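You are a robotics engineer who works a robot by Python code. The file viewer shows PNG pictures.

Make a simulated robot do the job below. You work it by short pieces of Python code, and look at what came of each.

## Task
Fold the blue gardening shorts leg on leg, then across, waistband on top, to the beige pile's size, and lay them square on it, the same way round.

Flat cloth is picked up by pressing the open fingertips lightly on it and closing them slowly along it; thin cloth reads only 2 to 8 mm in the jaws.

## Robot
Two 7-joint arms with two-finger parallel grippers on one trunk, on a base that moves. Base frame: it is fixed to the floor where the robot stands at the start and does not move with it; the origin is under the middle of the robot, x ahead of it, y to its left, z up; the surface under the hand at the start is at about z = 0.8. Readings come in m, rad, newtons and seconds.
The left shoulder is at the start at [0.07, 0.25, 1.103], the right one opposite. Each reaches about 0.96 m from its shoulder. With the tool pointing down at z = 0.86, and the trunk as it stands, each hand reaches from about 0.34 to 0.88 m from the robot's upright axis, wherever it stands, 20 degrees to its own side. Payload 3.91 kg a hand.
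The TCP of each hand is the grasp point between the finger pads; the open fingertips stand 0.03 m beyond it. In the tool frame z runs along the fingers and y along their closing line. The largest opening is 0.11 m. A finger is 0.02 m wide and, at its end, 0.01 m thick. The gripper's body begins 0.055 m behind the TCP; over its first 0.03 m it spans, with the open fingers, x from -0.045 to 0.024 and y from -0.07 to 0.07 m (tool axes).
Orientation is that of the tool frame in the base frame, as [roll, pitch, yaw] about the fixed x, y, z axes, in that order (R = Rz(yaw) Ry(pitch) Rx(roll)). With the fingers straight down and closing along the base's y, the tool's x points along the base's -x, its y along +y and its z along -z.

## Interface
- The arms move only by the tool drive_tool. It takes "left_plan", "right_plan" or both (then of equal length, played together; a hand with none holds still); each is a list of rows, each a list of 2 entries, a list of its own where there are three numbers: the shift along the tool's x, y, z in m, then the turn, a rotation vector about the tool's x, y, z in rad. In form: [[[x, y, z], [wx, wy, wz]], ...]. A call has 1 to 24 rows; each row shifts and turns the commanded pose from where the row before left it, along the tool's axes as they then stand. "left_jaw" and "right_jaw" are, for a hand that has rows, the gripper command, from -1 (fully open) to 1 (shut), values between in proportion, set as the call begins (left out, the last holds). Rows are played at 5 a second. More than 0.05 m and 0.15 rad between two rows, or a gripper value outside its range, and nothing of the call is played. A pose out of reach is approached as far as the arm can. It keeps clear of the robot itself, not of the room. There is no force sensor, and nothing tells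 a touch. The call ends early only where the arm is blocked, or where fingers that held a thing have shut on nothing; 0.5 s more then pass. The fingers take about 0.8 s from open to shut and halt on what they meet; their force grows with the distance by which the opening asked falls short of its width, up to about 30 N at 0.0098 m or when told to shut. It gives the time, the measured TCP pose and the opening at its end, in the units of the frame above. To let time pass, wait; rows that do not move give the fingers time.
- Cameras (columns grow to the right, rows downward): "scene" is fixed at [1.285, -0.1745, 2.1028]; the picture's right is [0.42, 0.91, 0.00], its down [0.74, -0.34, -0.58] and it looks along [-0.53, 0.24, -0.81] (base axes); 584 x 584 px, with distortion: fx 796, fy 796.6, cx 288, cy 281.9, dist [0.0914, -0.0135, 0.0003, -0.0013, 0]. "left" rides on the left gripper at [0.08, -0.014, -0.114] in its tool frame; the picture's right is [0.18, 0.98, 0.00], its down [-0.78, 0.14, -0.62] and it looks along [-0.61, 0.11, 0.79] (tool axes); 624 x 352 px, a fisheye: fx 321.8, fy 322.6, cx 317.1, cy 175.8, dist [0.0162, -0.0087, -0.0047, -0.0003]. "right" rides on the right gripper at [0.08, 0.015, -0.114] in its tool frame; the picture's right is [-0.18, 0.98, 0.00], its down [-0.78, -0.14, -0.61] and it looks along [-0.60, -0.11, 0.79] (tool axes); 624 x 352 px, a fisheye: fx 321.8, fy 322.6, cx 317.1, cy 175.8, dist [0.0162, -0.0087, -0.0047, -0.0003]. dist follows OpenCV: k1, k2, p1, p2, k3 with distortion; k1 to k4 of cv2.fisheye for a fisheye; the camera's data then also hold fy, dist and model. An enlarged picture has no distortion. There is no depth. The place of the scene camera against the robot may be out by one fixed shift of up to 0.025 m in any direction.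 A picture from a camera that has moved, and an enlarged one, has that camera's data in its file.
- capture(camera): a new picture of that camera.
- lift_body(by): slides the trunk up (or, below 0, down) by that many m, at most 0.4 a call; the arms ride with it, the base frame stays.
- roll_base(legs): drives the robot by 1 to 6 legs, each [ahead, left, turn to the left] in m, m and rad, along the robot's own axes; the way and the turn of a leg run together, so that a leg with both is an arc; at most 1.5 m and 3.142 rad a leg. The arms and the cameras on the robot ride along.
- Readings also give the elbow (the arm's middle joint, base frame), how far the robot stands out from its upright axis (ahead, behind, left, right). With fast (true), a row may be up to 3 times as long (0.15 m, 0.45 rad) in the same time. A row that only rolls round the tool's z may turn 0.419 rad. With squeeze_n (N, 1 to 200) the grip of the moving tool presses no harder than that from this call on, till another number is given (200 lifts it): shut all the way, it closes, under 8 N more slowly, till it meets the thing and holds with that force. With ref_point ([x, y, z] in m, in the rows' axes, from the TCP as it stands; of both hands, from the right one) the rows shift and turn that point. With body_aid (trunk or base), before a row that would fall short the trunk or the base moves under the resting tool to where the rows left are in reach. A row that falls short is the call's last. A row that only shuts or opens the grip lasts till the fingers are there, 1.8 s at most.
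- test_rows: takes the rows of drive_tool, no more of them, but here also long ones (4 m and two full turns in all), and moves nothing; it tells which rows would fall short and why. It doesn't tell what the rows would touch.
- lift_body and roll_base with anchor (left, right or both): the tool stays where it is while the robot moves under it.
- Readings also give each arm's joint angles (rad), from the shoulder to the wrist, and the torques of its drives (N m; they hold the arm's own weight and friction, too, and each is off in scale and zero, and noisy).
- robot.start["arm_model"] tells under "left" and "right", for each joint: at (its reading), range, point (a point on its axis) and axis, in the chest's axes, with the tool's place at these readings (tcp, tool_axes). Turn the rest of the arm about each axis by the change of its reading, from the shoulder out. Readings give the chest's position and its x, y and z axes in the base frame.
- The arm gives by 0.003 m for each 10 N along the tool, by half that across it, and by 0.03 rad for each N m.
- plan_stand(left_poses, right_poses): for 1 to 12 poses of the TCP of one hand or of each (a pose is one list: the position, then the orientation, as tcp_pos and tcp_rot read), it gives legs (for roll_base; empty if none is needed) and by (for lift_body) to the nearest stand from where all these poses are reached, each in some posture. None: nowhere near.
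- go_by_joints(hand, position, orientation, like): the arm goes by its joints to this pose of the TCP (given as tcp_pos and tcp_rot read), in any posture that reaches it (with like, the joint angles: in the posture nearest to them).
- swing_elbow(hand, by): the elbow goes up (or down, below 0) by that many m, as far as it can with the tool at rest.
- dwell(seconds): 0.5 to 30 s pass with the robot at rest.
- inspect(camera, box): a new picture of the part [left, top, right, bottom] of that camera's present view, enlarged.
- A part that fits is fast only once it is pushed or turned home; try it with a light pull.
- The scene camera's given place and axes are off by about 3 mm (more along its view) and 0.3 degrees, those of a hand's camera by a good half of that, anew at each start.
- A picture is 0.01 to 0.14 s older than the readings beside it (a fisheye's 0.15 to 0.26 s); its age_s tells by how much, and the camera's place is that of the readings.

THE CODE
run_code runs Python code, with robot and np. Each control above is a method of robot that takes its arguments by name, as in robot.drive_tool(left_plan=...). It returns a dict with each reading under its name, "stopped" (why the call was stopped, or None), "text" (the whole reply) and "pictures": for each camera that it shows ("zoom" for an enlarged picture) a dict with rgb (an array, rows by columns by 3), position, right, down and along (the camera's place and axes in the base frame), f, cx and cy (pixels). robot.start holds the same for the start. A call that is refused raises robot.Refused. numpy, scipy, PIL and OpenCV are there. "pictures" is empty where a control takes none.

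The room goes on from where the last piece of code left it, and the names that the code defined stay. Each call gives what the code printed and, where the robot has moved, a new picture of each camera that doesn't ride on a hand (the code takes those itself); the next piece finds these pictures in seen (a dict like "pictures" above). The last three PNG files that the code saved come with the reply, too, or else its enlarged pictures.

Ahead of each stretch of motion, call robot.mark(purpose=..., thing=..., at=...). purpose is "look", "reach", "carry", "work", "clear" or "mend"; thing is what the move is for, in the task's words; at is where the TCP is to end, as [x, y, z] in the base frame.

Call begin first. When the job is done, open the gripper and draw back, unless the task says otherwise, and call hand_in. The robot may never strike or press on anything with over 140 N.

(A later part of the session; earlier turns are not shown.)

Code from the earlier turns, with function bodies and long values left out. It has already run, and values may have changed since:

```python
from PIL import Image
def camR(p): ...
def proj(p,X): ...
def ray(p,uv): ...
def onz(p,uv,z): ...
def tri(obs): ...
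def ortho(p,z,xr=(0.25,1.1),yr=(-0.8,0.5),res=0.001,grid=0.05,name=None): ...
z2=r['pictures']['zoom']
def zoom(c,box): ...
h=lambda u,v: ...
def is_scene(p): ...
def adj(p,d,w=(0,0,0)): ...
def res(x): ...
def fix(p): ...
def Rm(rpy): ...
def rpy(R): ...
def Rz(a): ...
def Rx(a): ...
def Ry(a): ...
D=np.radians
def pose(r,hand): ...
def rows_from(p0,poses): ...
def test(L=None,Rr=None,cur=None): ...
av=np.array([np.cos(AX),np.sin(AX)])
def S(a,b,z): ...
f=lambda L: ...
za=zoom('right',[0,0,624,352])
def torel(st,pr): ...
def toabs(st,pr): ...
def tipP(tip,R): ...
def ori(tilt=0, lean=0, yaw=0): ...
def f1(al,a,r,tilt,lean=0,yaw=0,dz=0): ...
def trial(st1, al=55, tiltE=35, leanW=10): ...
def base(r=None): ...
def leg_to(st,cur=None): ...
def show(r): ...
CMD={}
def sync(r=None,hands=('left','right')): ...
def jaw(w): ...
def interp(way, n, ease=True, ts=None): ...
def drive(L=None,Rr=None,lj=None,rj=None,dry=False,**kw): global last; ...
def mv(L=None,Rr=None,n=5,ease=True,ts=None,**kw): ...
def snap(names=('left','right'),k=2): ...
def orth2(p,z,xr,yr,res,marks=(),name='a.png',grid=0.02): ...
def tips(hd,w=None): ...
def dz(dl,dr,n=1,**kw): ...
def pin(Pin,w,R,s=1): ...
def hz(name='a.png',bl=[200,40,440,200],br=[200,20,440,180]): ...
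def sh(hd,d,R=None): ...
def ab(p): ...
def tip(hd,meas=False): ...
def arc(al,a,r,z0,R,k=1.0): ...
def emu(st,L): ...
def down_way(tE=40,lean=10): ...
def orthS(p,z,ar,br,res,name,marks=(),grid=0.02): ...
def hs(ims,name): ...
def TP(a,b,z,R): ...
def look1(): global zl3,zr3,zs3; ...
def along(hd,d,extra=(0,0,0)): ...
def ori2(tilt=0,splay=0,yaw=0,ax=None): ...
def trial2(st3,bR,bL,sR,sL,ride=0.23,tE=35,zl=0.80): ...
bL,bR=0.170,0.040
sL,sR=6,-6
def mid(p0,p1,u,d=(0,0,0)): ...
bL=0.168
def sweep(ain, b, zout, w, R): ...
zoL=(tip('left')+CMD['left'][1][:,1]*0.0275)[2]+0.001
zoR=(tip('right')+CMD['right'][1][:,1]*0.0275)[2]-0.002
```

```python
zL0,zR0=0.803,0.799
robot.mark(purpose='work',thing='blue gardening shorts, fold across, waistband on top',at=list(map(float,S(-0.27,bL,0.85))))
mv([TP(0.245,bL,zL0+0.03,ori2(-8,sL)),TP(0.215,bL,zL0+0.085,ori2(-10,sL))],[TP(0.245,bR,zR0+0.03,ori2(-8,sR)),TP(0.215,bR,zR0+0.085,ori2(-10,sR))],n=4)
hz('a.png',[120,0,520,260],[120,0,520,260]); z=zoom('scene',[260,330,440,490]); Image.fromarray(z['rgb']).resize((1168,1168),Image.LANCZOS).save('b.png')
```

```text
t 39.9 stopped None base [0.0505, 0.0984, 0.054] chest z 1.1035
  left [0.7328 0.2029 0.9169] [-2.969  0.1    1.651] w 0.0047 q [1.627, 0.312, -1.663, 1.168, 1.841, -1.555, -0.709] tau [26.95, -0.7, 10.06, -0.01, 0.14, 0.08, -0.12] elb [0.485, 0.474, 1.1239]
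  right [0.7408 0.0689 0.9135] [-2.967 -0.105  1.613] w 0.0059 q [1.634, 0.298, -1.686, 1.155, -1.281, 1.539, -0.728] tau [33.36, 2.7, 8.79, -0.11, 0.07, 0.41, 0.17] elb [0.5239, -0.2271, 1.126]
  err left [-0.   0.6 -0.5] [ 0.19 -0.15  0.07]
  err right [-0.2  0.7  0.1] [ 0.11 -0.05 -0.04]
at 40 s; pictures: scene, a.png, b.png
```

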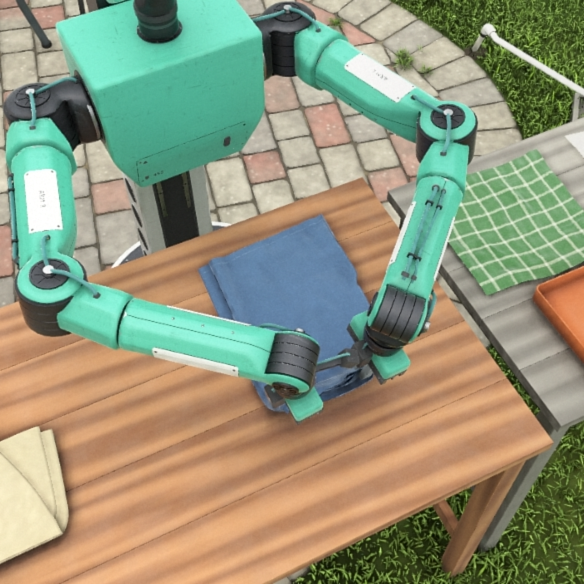

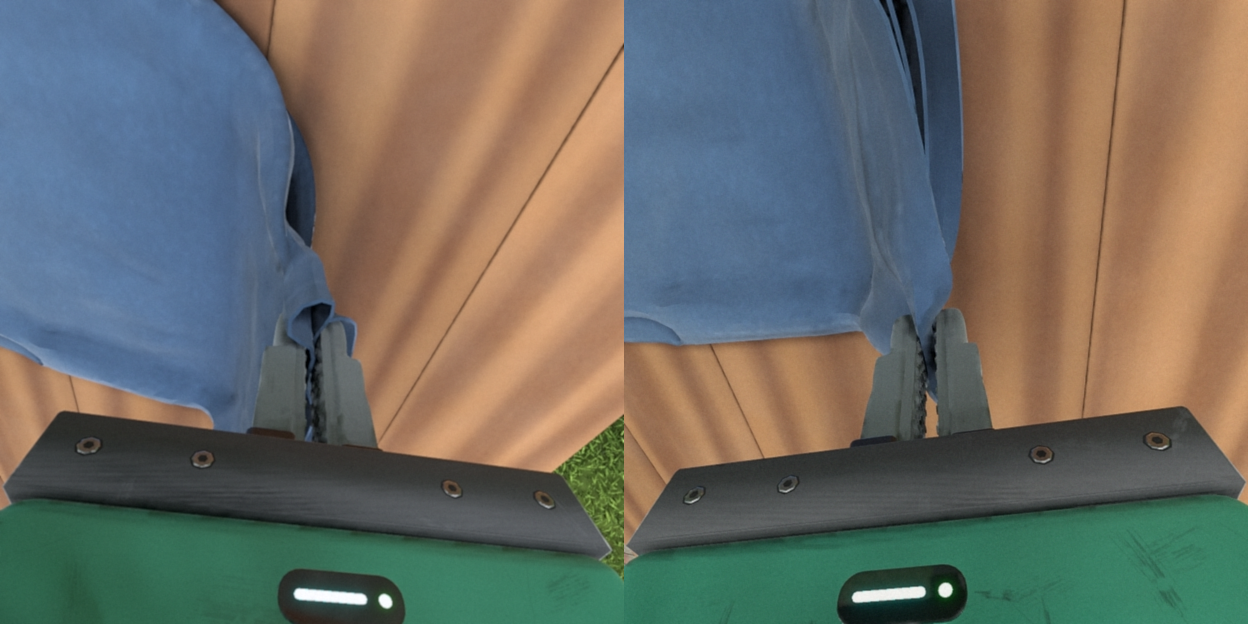

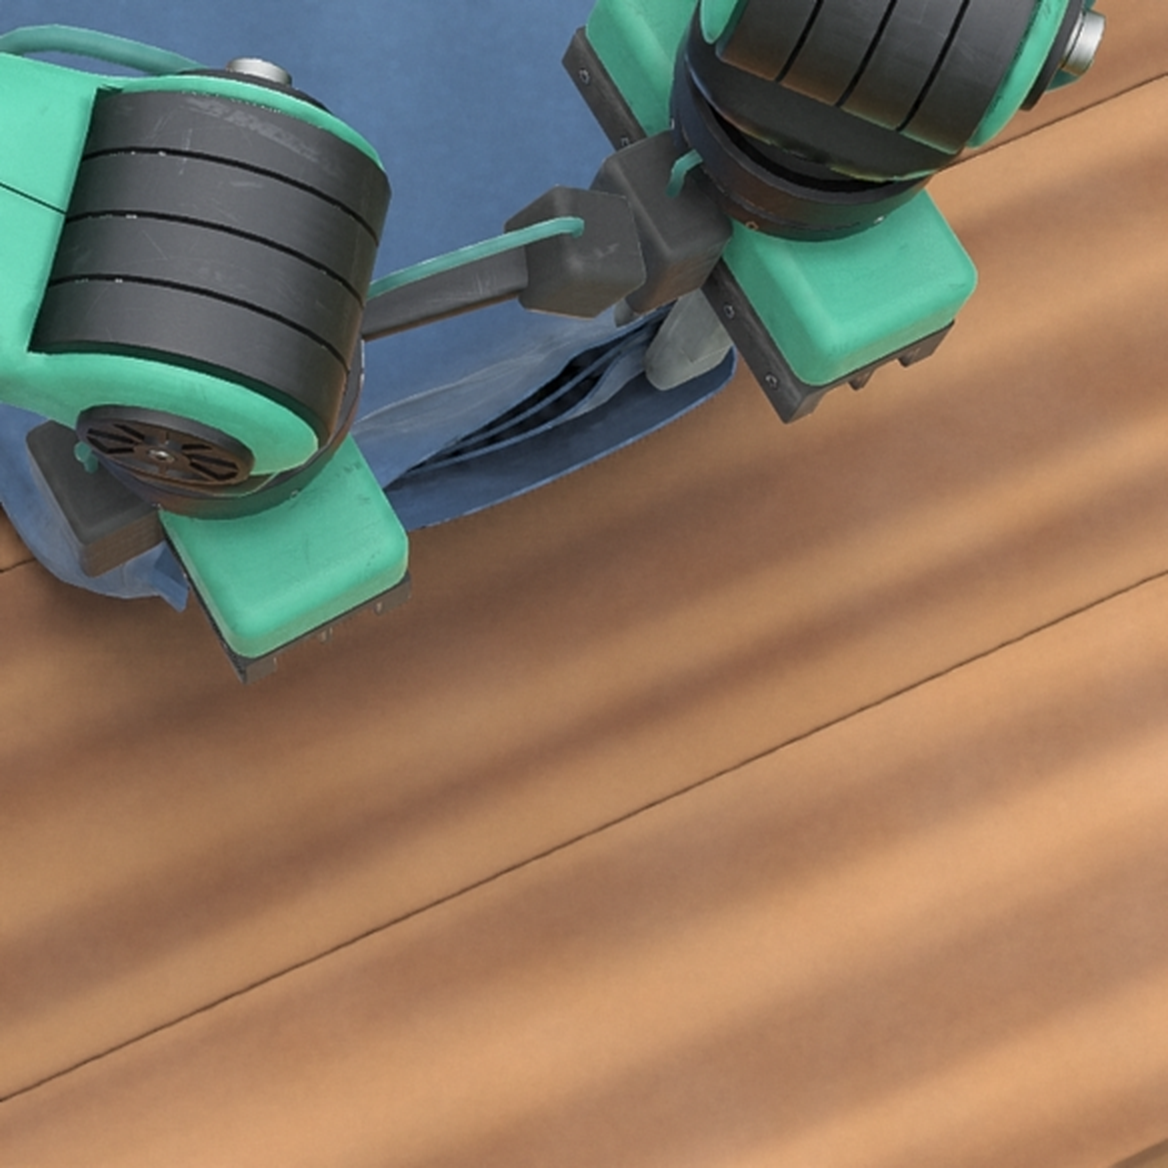

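```python
mv([TP(0.148,bL,zL0+0.172,ori2(0,sL))],[TP(0.148,bR,zR0+0.172,ori2(0,sR))],n=4)
b=base(); st4=(b[0]-0.232*av[0],b[1]-0.232*av[1],b[2])
out=[emu(st4,[TP(-0.16,bb,z0+0.1,ori2(18,s)),TP(-0.238,bb,z0+0.025,ori2(35,s)),TP(-0.27,bb,z0+0.08,ori2(30,s))]) for bb,z0,s in((bL,zL0,sL),(bR,zR0,sR))]
t=test(*out); print(t)
if 'every row' in t:
    last=robot.roll_base(legs=[leg_to(st4)]); show(last); sync(); print(ab(tip('left')),ab(tip('right')))
    zl3=zoom('left',[60,0,560,260]); zr3=zoom('right',[60,0,560,260]); zs3=zoom('scene',[150,170,430,450])
    hs([zl3['rgb'],zr3['rgb']],'a.png'); Image.fromarray(zs3['rgb']).resize((1168,1168),Image.LANCZOS).save('b.png')
    orthS(fix(zs3),0.81,(-0.32,0.2),(-0.06,0.38),0.0006,'c.png')
```

```text
t 41.3 stopped None base [0.0505, 0.0984, 0.054] chest z 1.105
  left [0.6599 0.1981 1.0044] [-3.138  0.105  1.635] w 0.0047 q [1.775, 0.464, -1.623, 1.576, 1.798, -1.515, -0.45] tau [23.96, -1.64, 11.49, -1.55, 0.25, 0.32, -0.19] elb [0.455, 0.53, 1.1781]
  right [0.668  0.0638 1.0005] [ 3.14  -0.103  1.63 ] w 0.0059 q [1.784, 0.456, -1.646, 1.574, -1.339, 1.494, -0.464] tau [29.89, 1.7, 9.89, -1.19, 0.03, 0.09, 0.18] elb [0.5, -0.2881, 1.1821]
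  err left [-0.9  0.2 -0.4] [-0.03  0.2   0.16]
  err right [-1.  -0.  -0.3] [-0.09 -0.1  -0.12]
every row is in reach
t 43.9 stopped None base [-0.1811, 0.085, 0.058] chest z 1.105
  left [0.4314 0.1859 1.0039] [-3.136  0.105  1.639] w 0.0047 q [1.773, 0.464, -1.623, 1.574, 1.798, -1.515, -0.452] tau [24.24, -0.85, 11.83, -1.63, 0.22, 0.26, -0.22] elb [0.225, 0.5171, 1.178]
  right [0.4389 0.0522 1.0004] [ 3.14  -0.103  1.633] w 0.0059 q [1.785, 0.456, -1.646, 1.574, -1.339, 1.494, -0.464] tau [29.57, 1.68, 10.05, -0.49, 0.09, 0.2, 0.16] elb [0.272, -0.3011, 1.1821]
[-0.08182356  0.17006412] [-0.08231001  0.0423855 ]
at 44 s; pictures: scene, a.png, b.png, c.png
```

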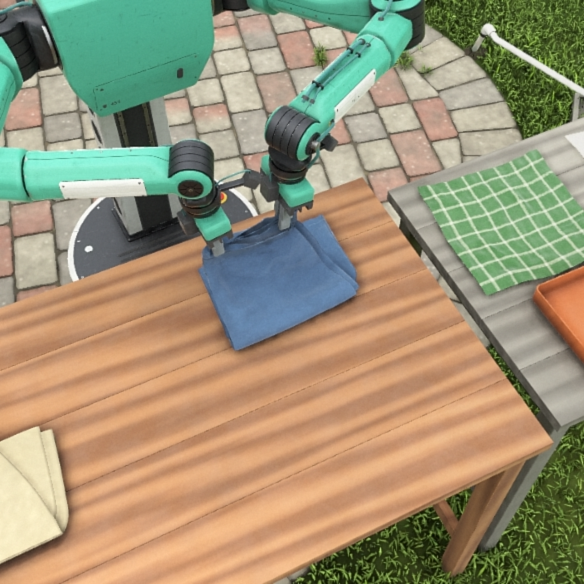

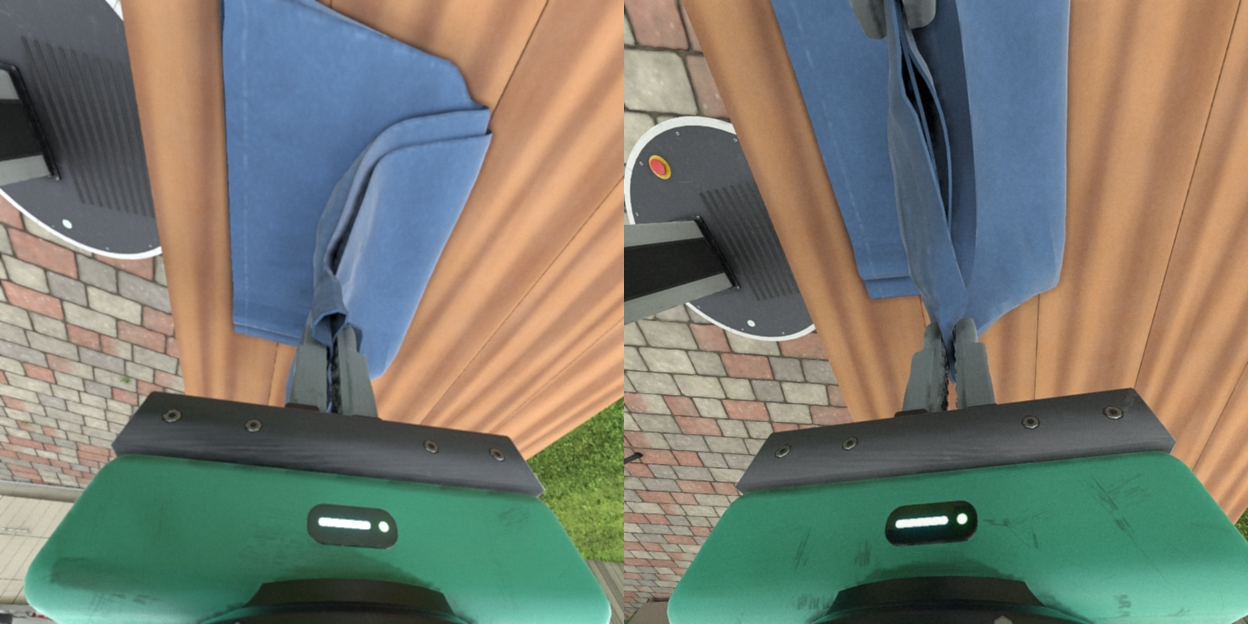

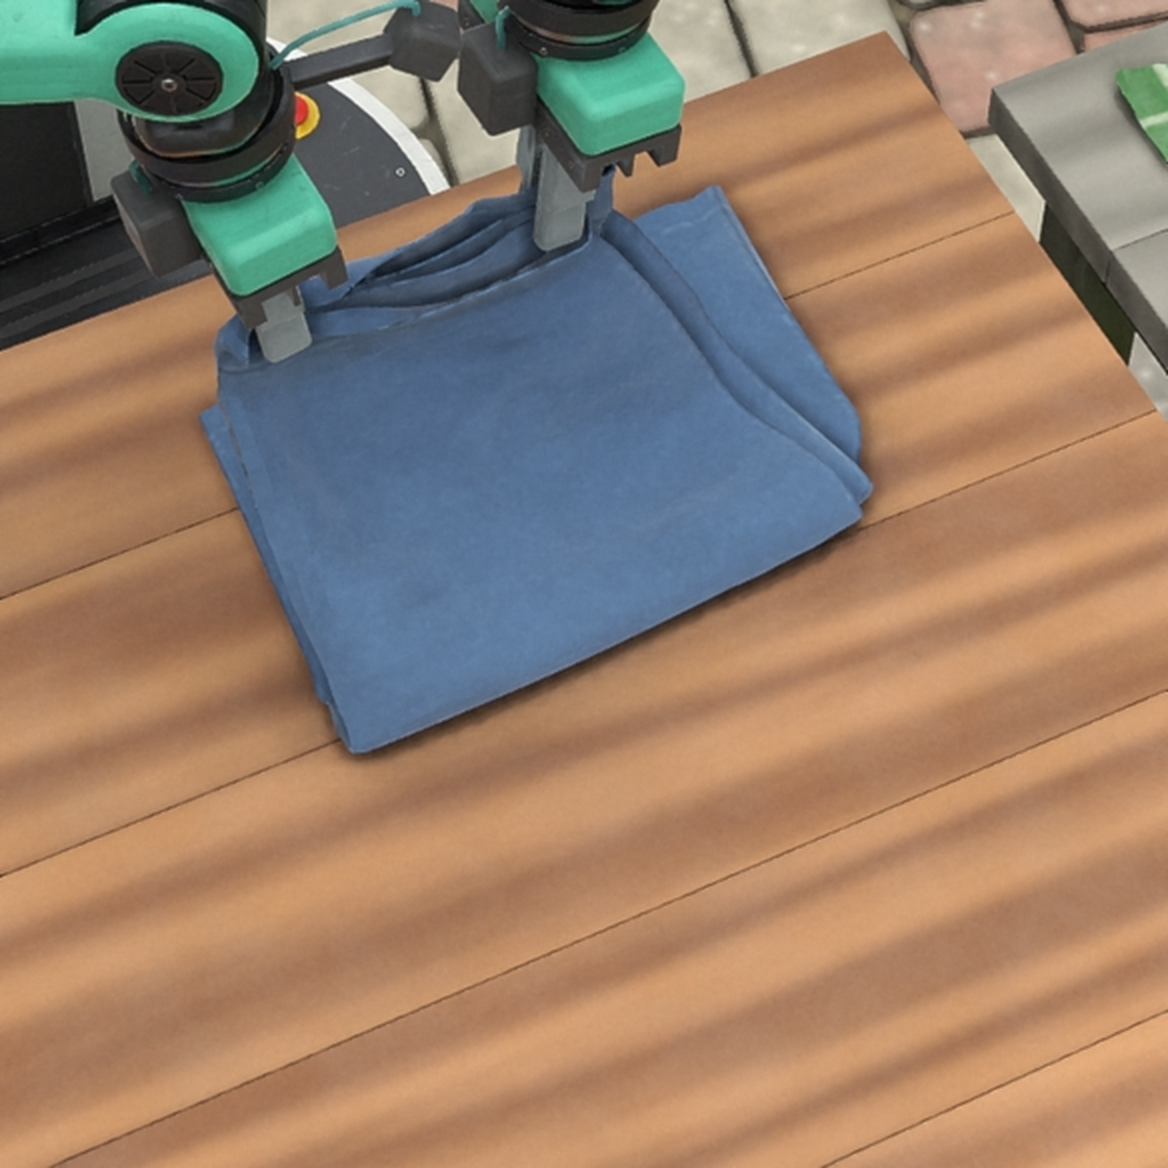

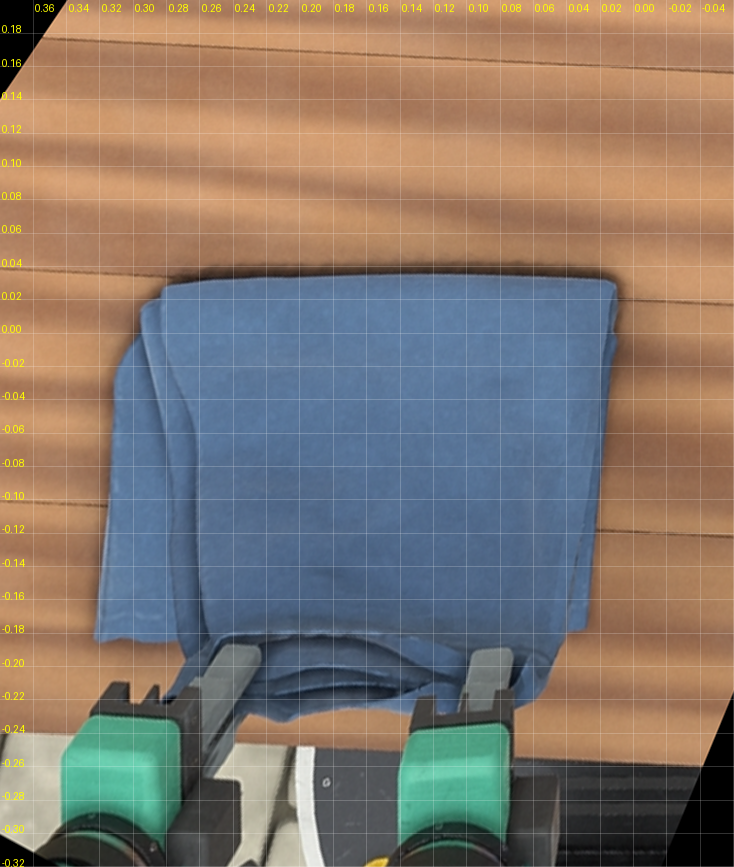

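```python
bL,bR=0.170,0.042
Lw=[TP(-0.16,bL,zL0+0.098,ori2(18,sL)),TP(-0.224,bL,zL0+0.028,ori2(35,sL))]; Rw=[TP(-0.16,bR,zR0+0.098,ori2(18,sR)),TP(-0.224,bR,zR0+0.028,ori2(35,sR))]
t=mv(Lw,Rw,n=7,dry=True); print(t)
def look2():
    global zl3,zr3,zs3
    zl3=zoom('left',[60,0,560,260]); zr3=zoom('right',[60,0,560,260]); zs3=zoom('scene',[165,165,385,385])
    hs([zl3['rgb'],zr3['rgb']],'a.png'); Image.fromarray(zs3['rgb']).resize((1168,1168),Image.LANCZOS).save('b.png')
    orthS(fix(zs3),0.81,(-0.32,0.1),(-0.06,0.38),0.0005,'c.png')
if 'every row' in t:
    mv(Lw,Rw,n=7); look2()
```

```text
every row is in reach
t 46.7 stopped None base [-0.181, 0.0849, 0.058] chest z 1.1056
  left [0.2711 0.176  0.855 ] [2.525 0.084 1.574] w 0.0041 q [1.595, 0.529, -1.922, 2.358, 0.714, -1.433, 0.382] tau [18.31, -0.96, 9.43, 1.4, -0.52, 0.13, -0.26] elb [0.219, 0.541, 1.1081]
  right [0.2801 0.0424 0.8518] [ 2.529 -0.085  1.697] w 0.0059 q [1.614, 0.518, -1.948, 2.349, -2.426, 1.401, 0.387] tau [23.15, 1.47, 8.24, 1.54, -0.39, 0.3, 0.08] elb [0.27, -0.325, 1.1141]
  err left [-1.2 -0.1 -0.4] [ 0.1  -0.18  0.15]
  err right [-0.4  0.3  0.4] [-0.05  0.04  0.29]
at 47 s; pictures: scene, a.png, b.png, c.png
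```

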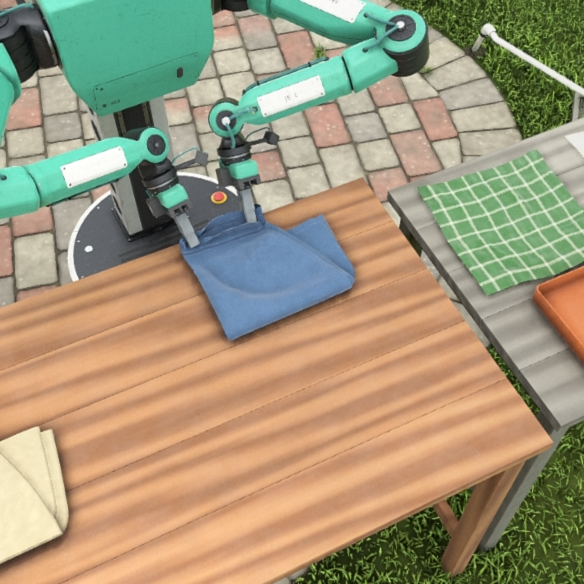

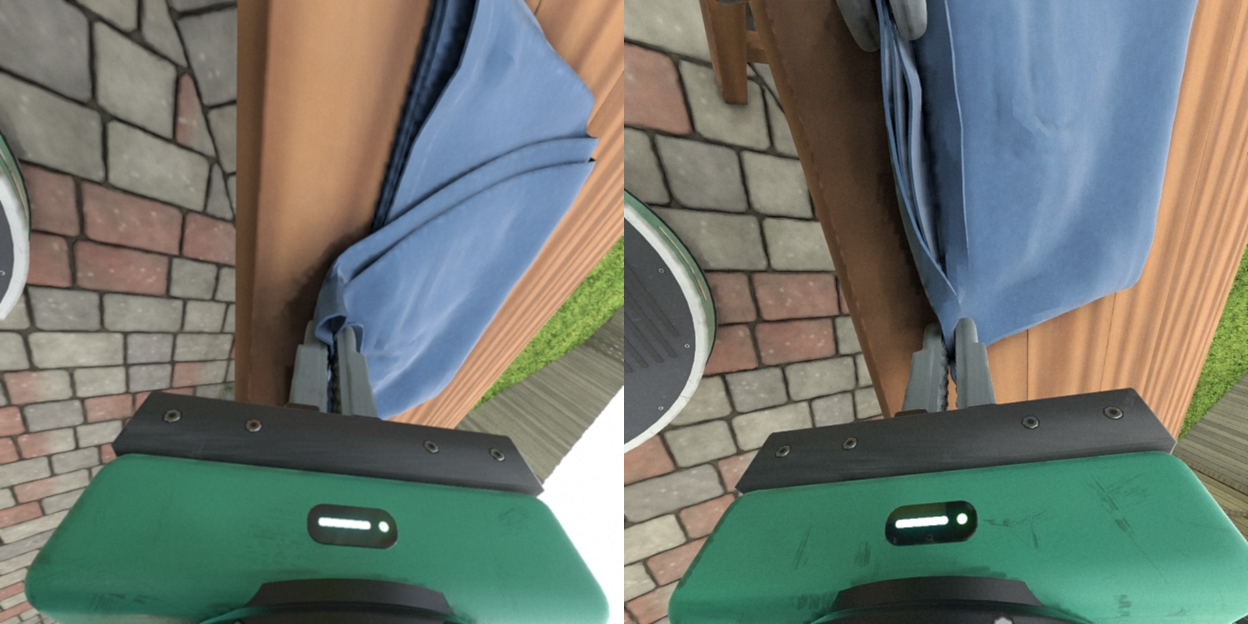

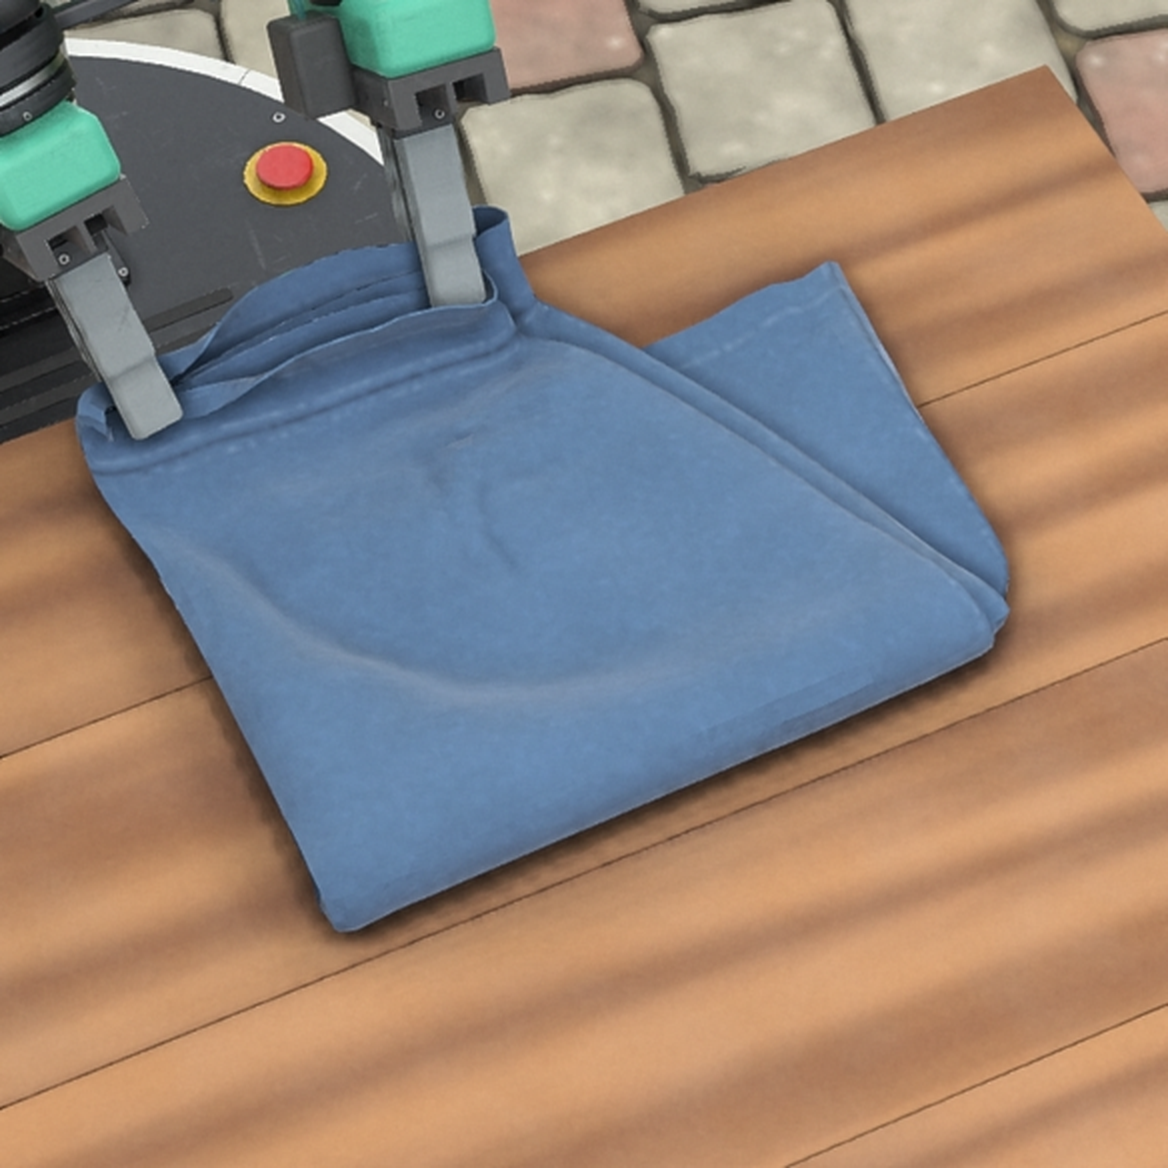

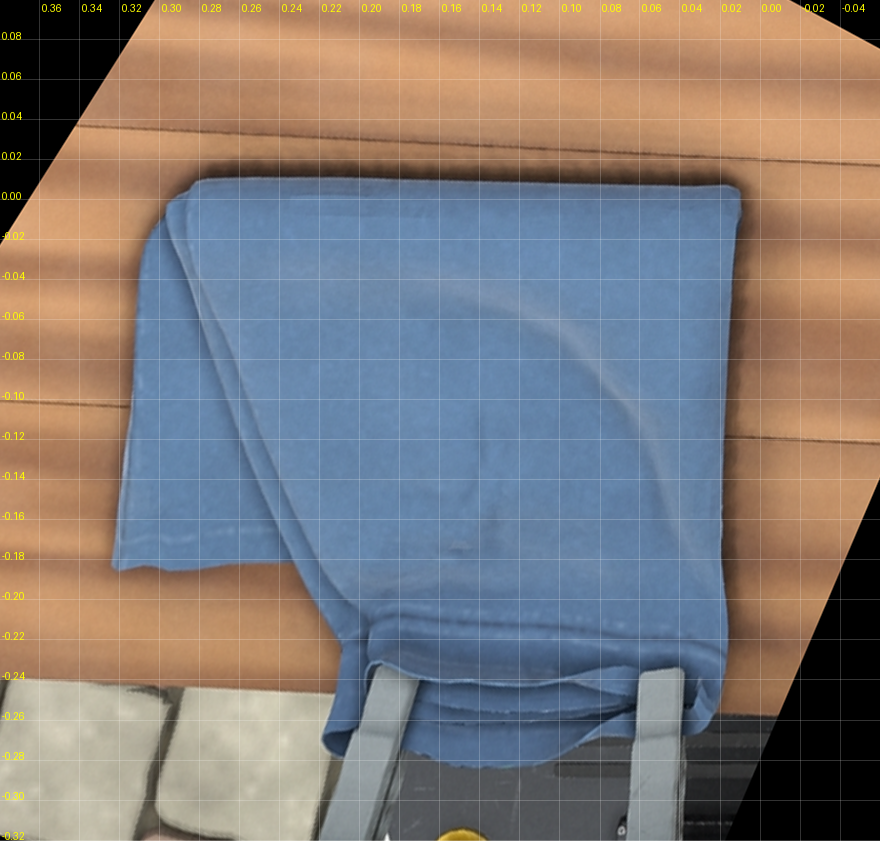

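```python
def rel_path(bb,z0,s):
    R=ori2(35,s); p=S(-0.229,bb,z0+0.022); ax=-R[:,2]
    return [tipP(S(-0.227,bb,z0+0.024),R),tipP(p,R),tipP(p+0.004*ax,R),tipP(p+0.018*ax+[-0.004,0,-0.002],ori2(34,s)),tipP(p+0.036*ax+[-0.010,0,-0.002],ori2(31,s)),tipP(p+0.056*ax+[-0.010,0,0.002],ori2(26,s)),tipP(p+0.066*ax+[-0.002,0,0.014],ori2(20,s))]
Lw=rel_path(bL,zL0,sL); Rw=rel_path(bR,zR0,sR)
t=drive(Lw,Rw,dry=True); print(t)
if 'every row' in t:
    robot.mark(purpose='clear',thing='blue gardening shorts',at=list(map(float,Lw[-1][0])))
    drive(Lw,Rw,lj=jaw(0.03),rj=jaw(0.03)); look2()
```

```text
every row is in reach
t 49.3 stopped None base [-0.181, 0.0849, 0.058] chest z 1.1055
  left [0.2327 0.1819 0.9203] [2.791 0.099 1.595] w 0.0302 q [1.717, 0.595, -1.737, 2.395, 1.222, -1.408, 0.26] tau [16.98, -0.55, 8.59, -0.24, -0.35, 0.4, -0.13] elb [0.2019, 0.5619, 1.152]
  right [0.2425 0.0335 0.9169] [ 2.787 -0.098  1.67 ] w 0.0301 q [1.742, 0.578, -1.772, 2.388, -1.925, 1.379, 0.267] tau [21.86, 0.86, 7.79, 0.02, -0.35, 0.24, 0.13] elb [0.256, -0.3459, 1.161]
  err left [-1.5  1.1 -0.5] [-0.04  0.01 -0.06]
  err right [-0.7  0.5  0.1] [-0.   -0.22  0.1 ]
at 49 s; pictures: scene, a.png, b.png, c.png
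```

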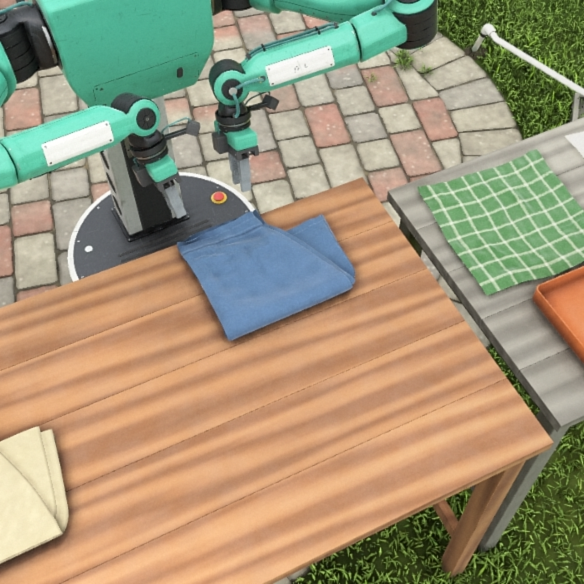

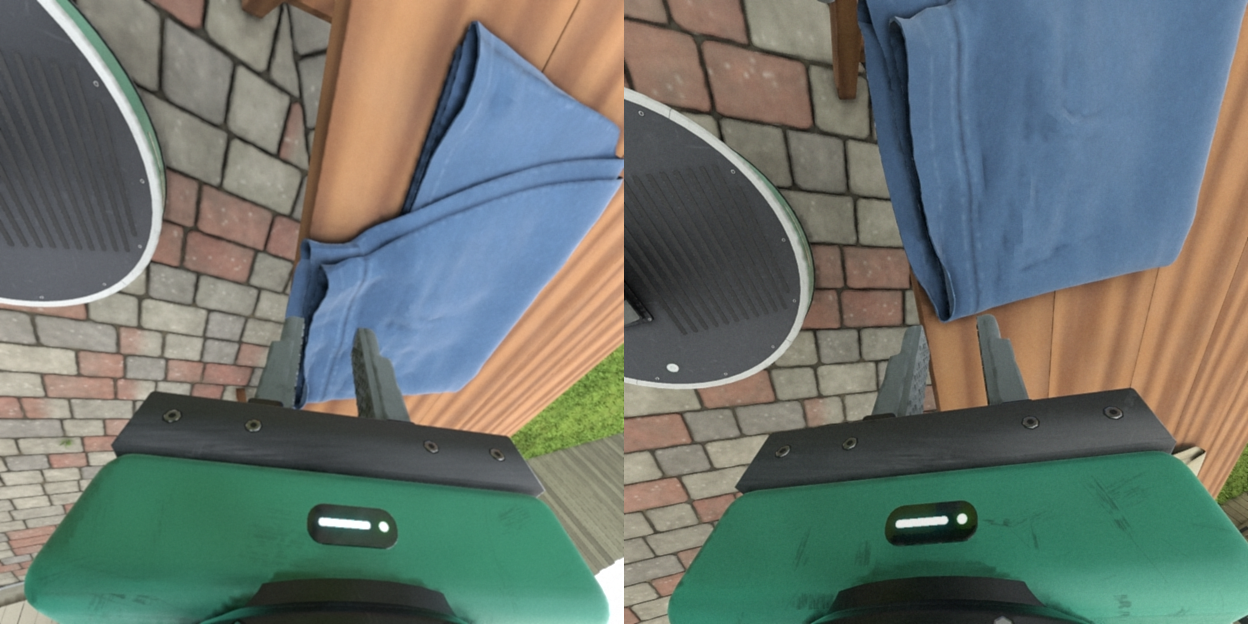

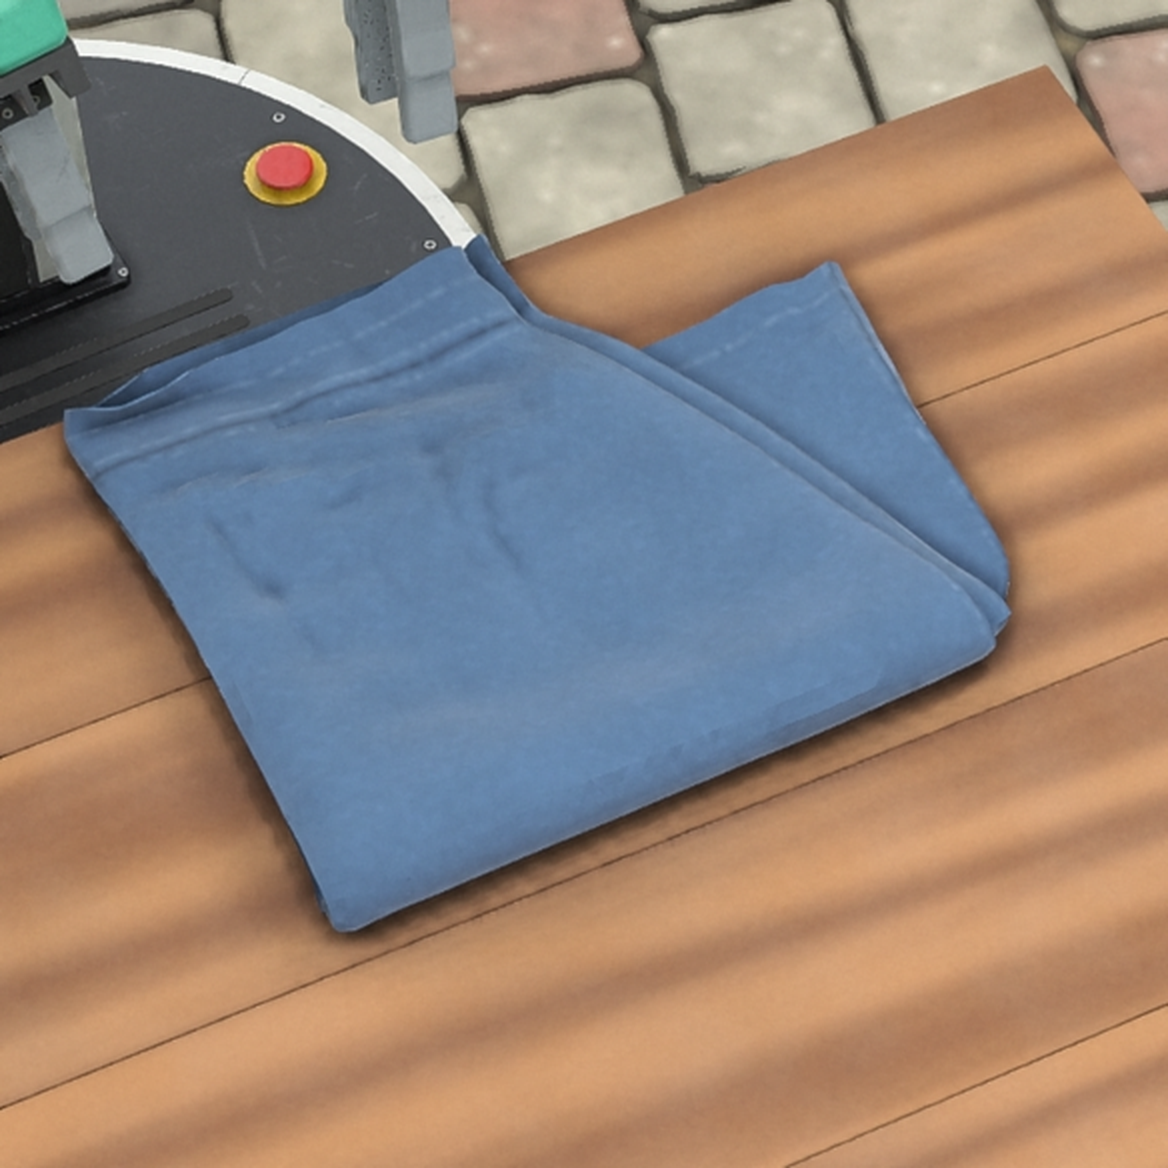

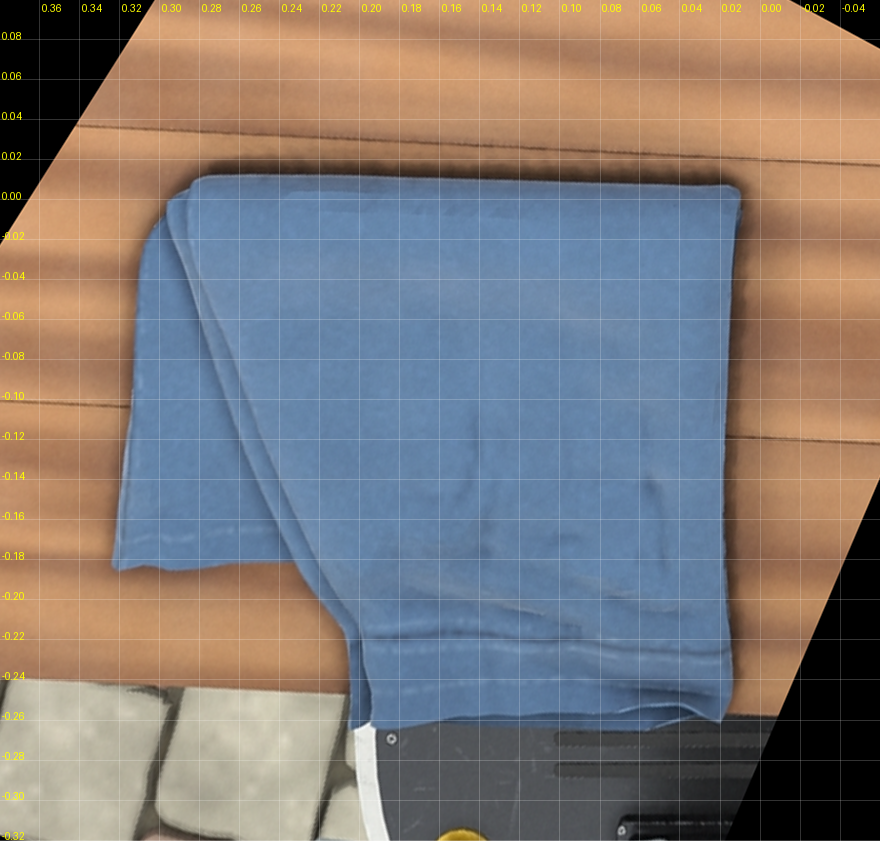

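```python
wl=zoom('left',[0,0,624,352]); wr=zoom('right',[0,0,624,352])
Image.fromarray(wl['rgb']).resize((1248,1248),Image.LANCZOS).save('a.png'); Image.fromarray(wr['rgb']).resize((1248,1248),Image.LANCZOS).save('b.png')
# pole in the first wide picture
print(ray(za,[h(305,692),h(5,965)]),za['position'])
ortho(z2,0.814,xr=(0.44,0.80),yr=(-0.68,-0.28),res=0.0004,grid=0.02,name='c.png')
```

```text
[[ 0.39049094 -0.81398562 -0.43005144]
 [ 0.4327317  -0.90112893 -0.02664471]] [ 0.5916 -0.1754  1.2004]
at 49 s; pictures: a.png, b.png, c.png
```

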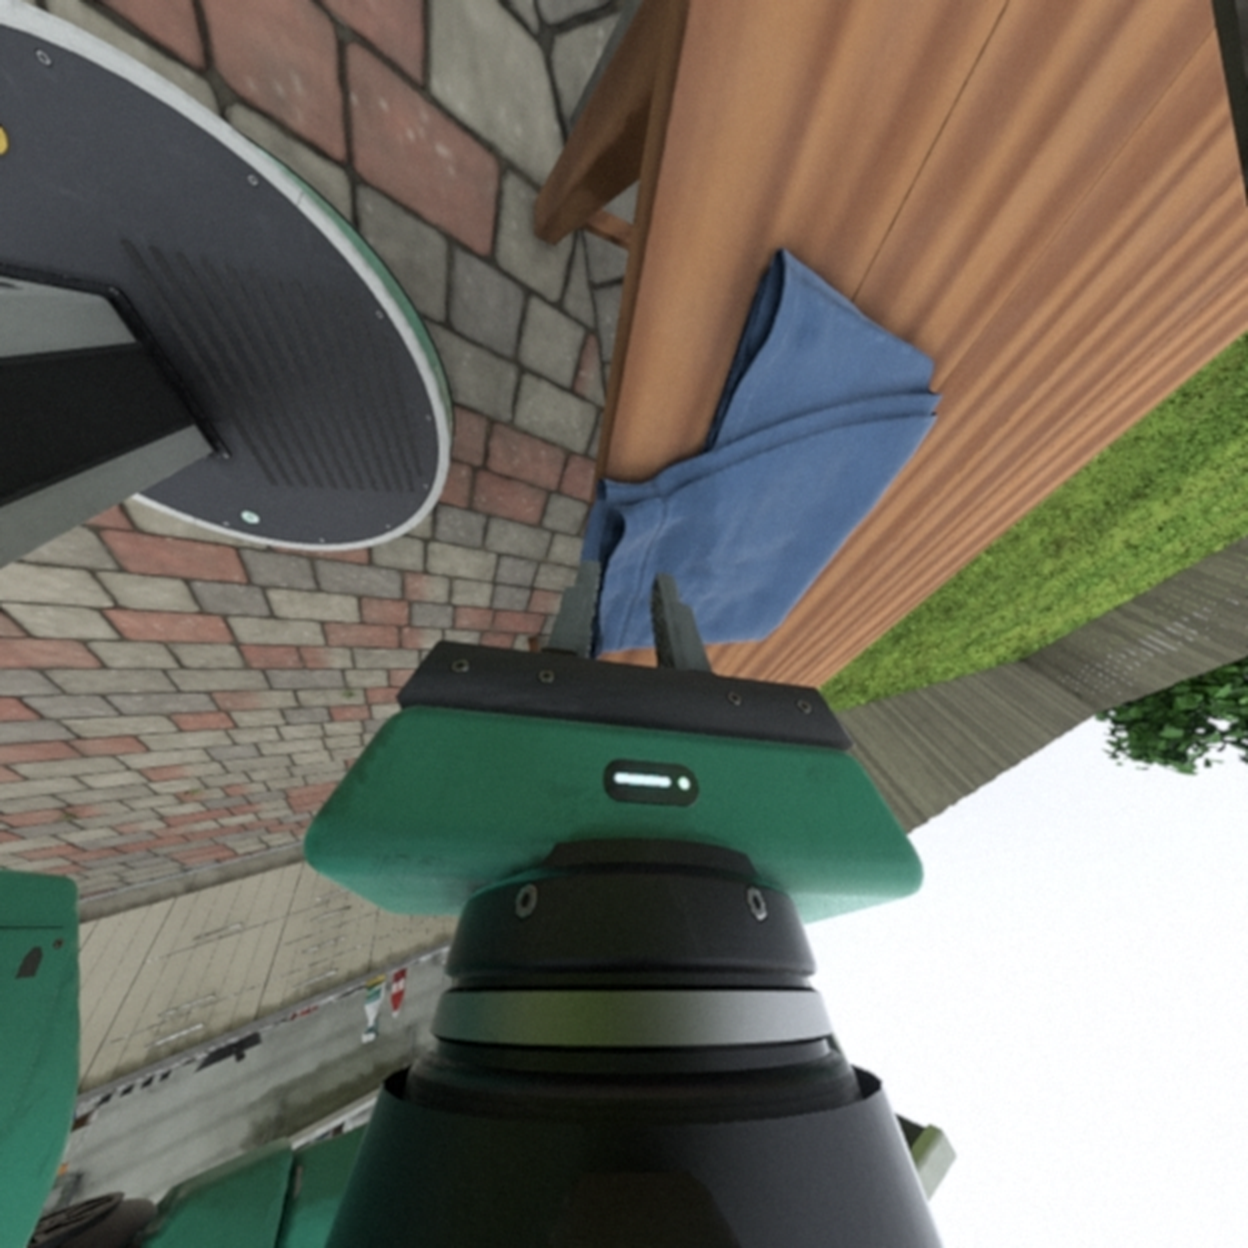

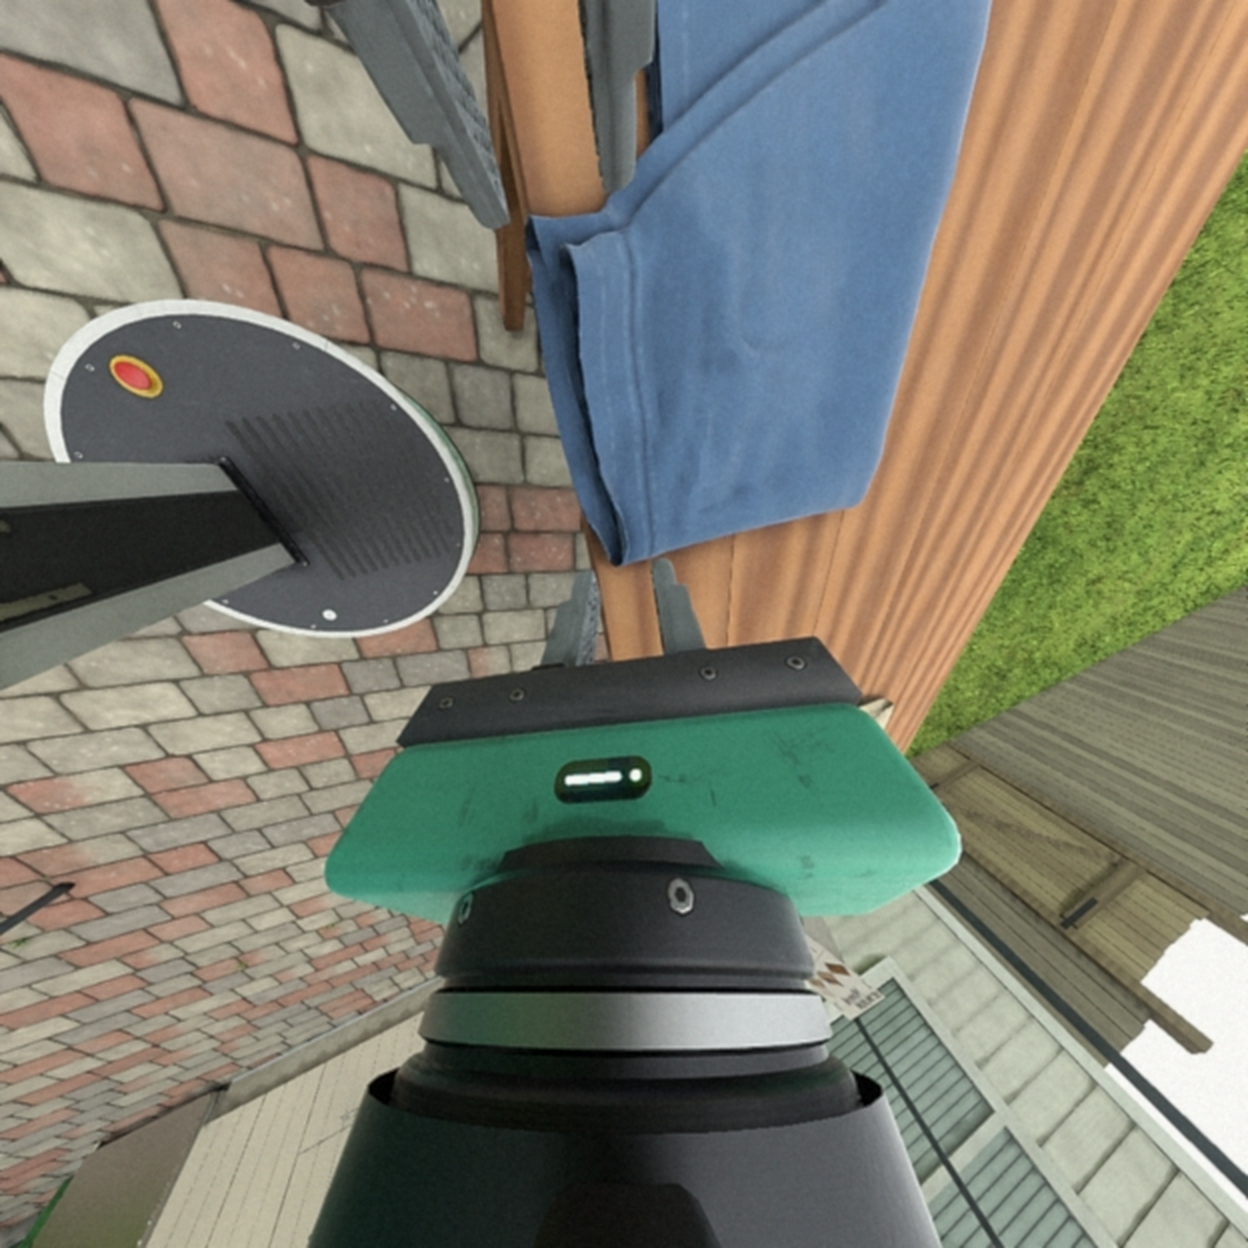

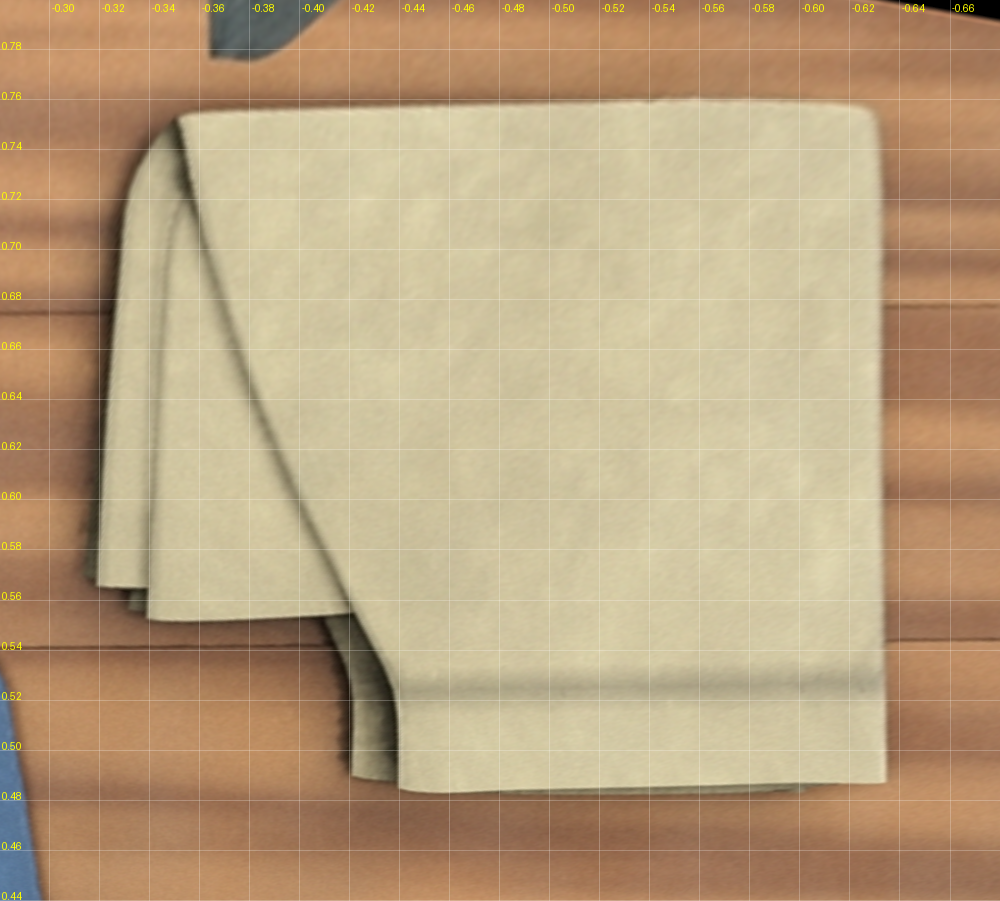

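```python
AXB=D(2.4); AXP=D(0.9); PC=np.array([0.6215,-0.4765])
up=np.array([np.cos(AXP),np.sin(AXP)]); vp=np.array([-np.sin(AXP),np.cos(AXP)])
def PP(u,v,z): return np.r_[PC+u*up+v*vp,z]
def uv(p): d=np.array(p)[:2]-PC; return np.array([d@up,d@vp])
cL,cR=0.240,0.064; vL,vR=cL-0.1665,cR-0.1665
ZP=0.818
def lay(v,s,tE):
    return [tipP(PP(-0.135,v,ZP+0.265),ori2(0,s,ax=AXP)),tipP(PP(0.0,v,ZP+0.12),ori2(-tE*0.5,s,ax=AXP)),tipP(PP(0.10,v,ZP+0.022),ori2(-tE,s,ax=AXP)),tipP(PP(0.145,v,ZP+0.075),ori2(-tE,s,ax=AXP))]
def pick(c,s): return [TP(-0.012,c,0.86,ori2(-12,s,ax=AXB)),TP(-0.012,c,0.805,ori2(-12,s,ax=AXB)),TP(-0.14,c,0.95,ori2(-5,s,ax=AXB)),TP(-0.26,c,1.09,ori2(0,s,ax=AXB))]
print(test(pick(cL,0),pick(cR,0)))
for x in (0.06,0.09,0.12):
  for tE in (30,38):
    st5=(x,-0.4765-0.0145-(0.62-x)*np.tan(AXP),AXP)
    print(x,tE,test(pick(cL,0)+emu(st5,lay(vL,0,tE)),pick(cR,0)+emu(st5,lay(vR,0,tE))))
```

```text
every row is in reach
0.06 30 every row is in reach
0.06 38 left hand would fall short: row 8 (row 8: joint 3, 6 at its end (1 is at the shoulder); short by 0.031 m and 0.0 rad; no clear posture reaches the last pose from here; it does with the base 0.1 m ahead and 0.0 to the left; it does with the tool turned by [0.035, -0.524, 0.0] rad about the base axes; with body_aid the robot looks for a place from which the rows are in reach)
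right hand would fall short: row 8 (row 8: joint 3, 6 at its end (1 is at the shoulder); short by 0.035 m and 0.0 rad; no clear posture reaches the last pose from here; it does with the base 0.1 m ahead and 0.0 to the left; it does with the tool turned by [0.314, -0.349, -0.227] rad about the base axes; with body_aid the robot looks for a place from which the rows are in reach)
0.09 30 every row is in reach
0.09 38 every row is in reach
0.12 30 every row is in reach
0.12 38 every row is in reach
at 49 s; pictures: scene
```

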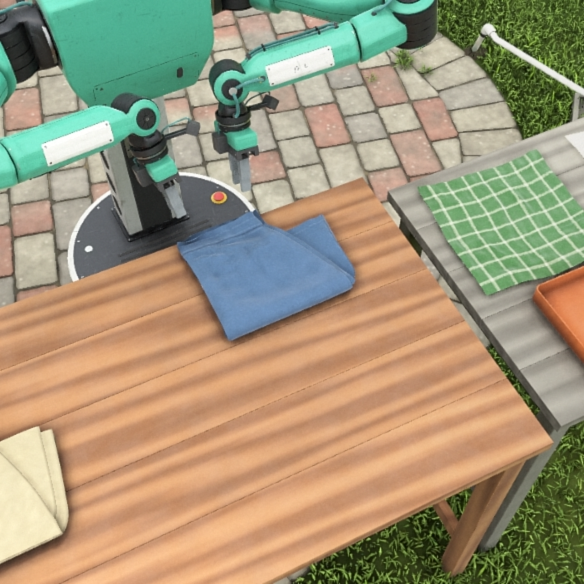

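```python
aL0,aR0=-0.003,-0.006
hL=TP(aL0,cL,0.852,ori2(-9,0,ax=AXB)); hR=TP(aR0,cR,0.852,ori2(-9,0,ax=AXB))
Lw=[mid(CMD['left'],hL,0.5,(0,0,0.025)),hL]; Rw=[mid(CMD['right'],hR,0.5,(0,0,0.025)),hR]
robot.mark(purpose='reach',thing='folded blue gardening shorts, folded edge',at=list(map(float,TP(aL0,cL,0.803,ori2(-9,0,ax=AXB))[0])))
mv(Lw,Rw,n=9,ts=[0,.5,1],lj=jaw(0.06),rj=jaw(0.06))
H3=snap()
mk=[ab(x) for hd in('left','right') for x in tips(hd)]
hs([orthS(H3['left'],0.812,(-0.14,0.08),(-0.02,0.36),0.0006,None,mk),orthS(H3['right'],0.812,(-0.14,0.08),(-0.02,0.36),0.0006,None,mk)],'a.png')
```

```text
t 52.1 stopped None base [-0.181, 0.0849, 0.058] chest z 1.1043
  left [0.5103 0.2588 0.882 ] [-2.99   0.004  1.614] w 0.0601 q [1.614, 0.384, -1.738, 1.175, 1.77, -1.552, -0.812] tau [27.21, -0.99, 10.0, -0.5, 0.23, 0.03, -0.12] elb [0.2449, 0.4891, 1.1181]
  right [0.5184 0.083  0.8818] [-2.986  0.     1.615] w 0.0599 q [1.6, 0.188, -1.724, 1.056, -1.356, 1.553, -0.705] tau [33.42, 2.86, 8.54, -0.28, 0.1, 0.27, 0.14] elb [0.3029, -0.1961, 1.1131]
  err left [-0.2  1.2  0.4] [-0.22 -0.32  0.08]
  err right [0.1 1.3 0.2] [ 0.   -0.09  0.13]
at 52 s; pictures: scene, left.png, right.png, a.png
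```

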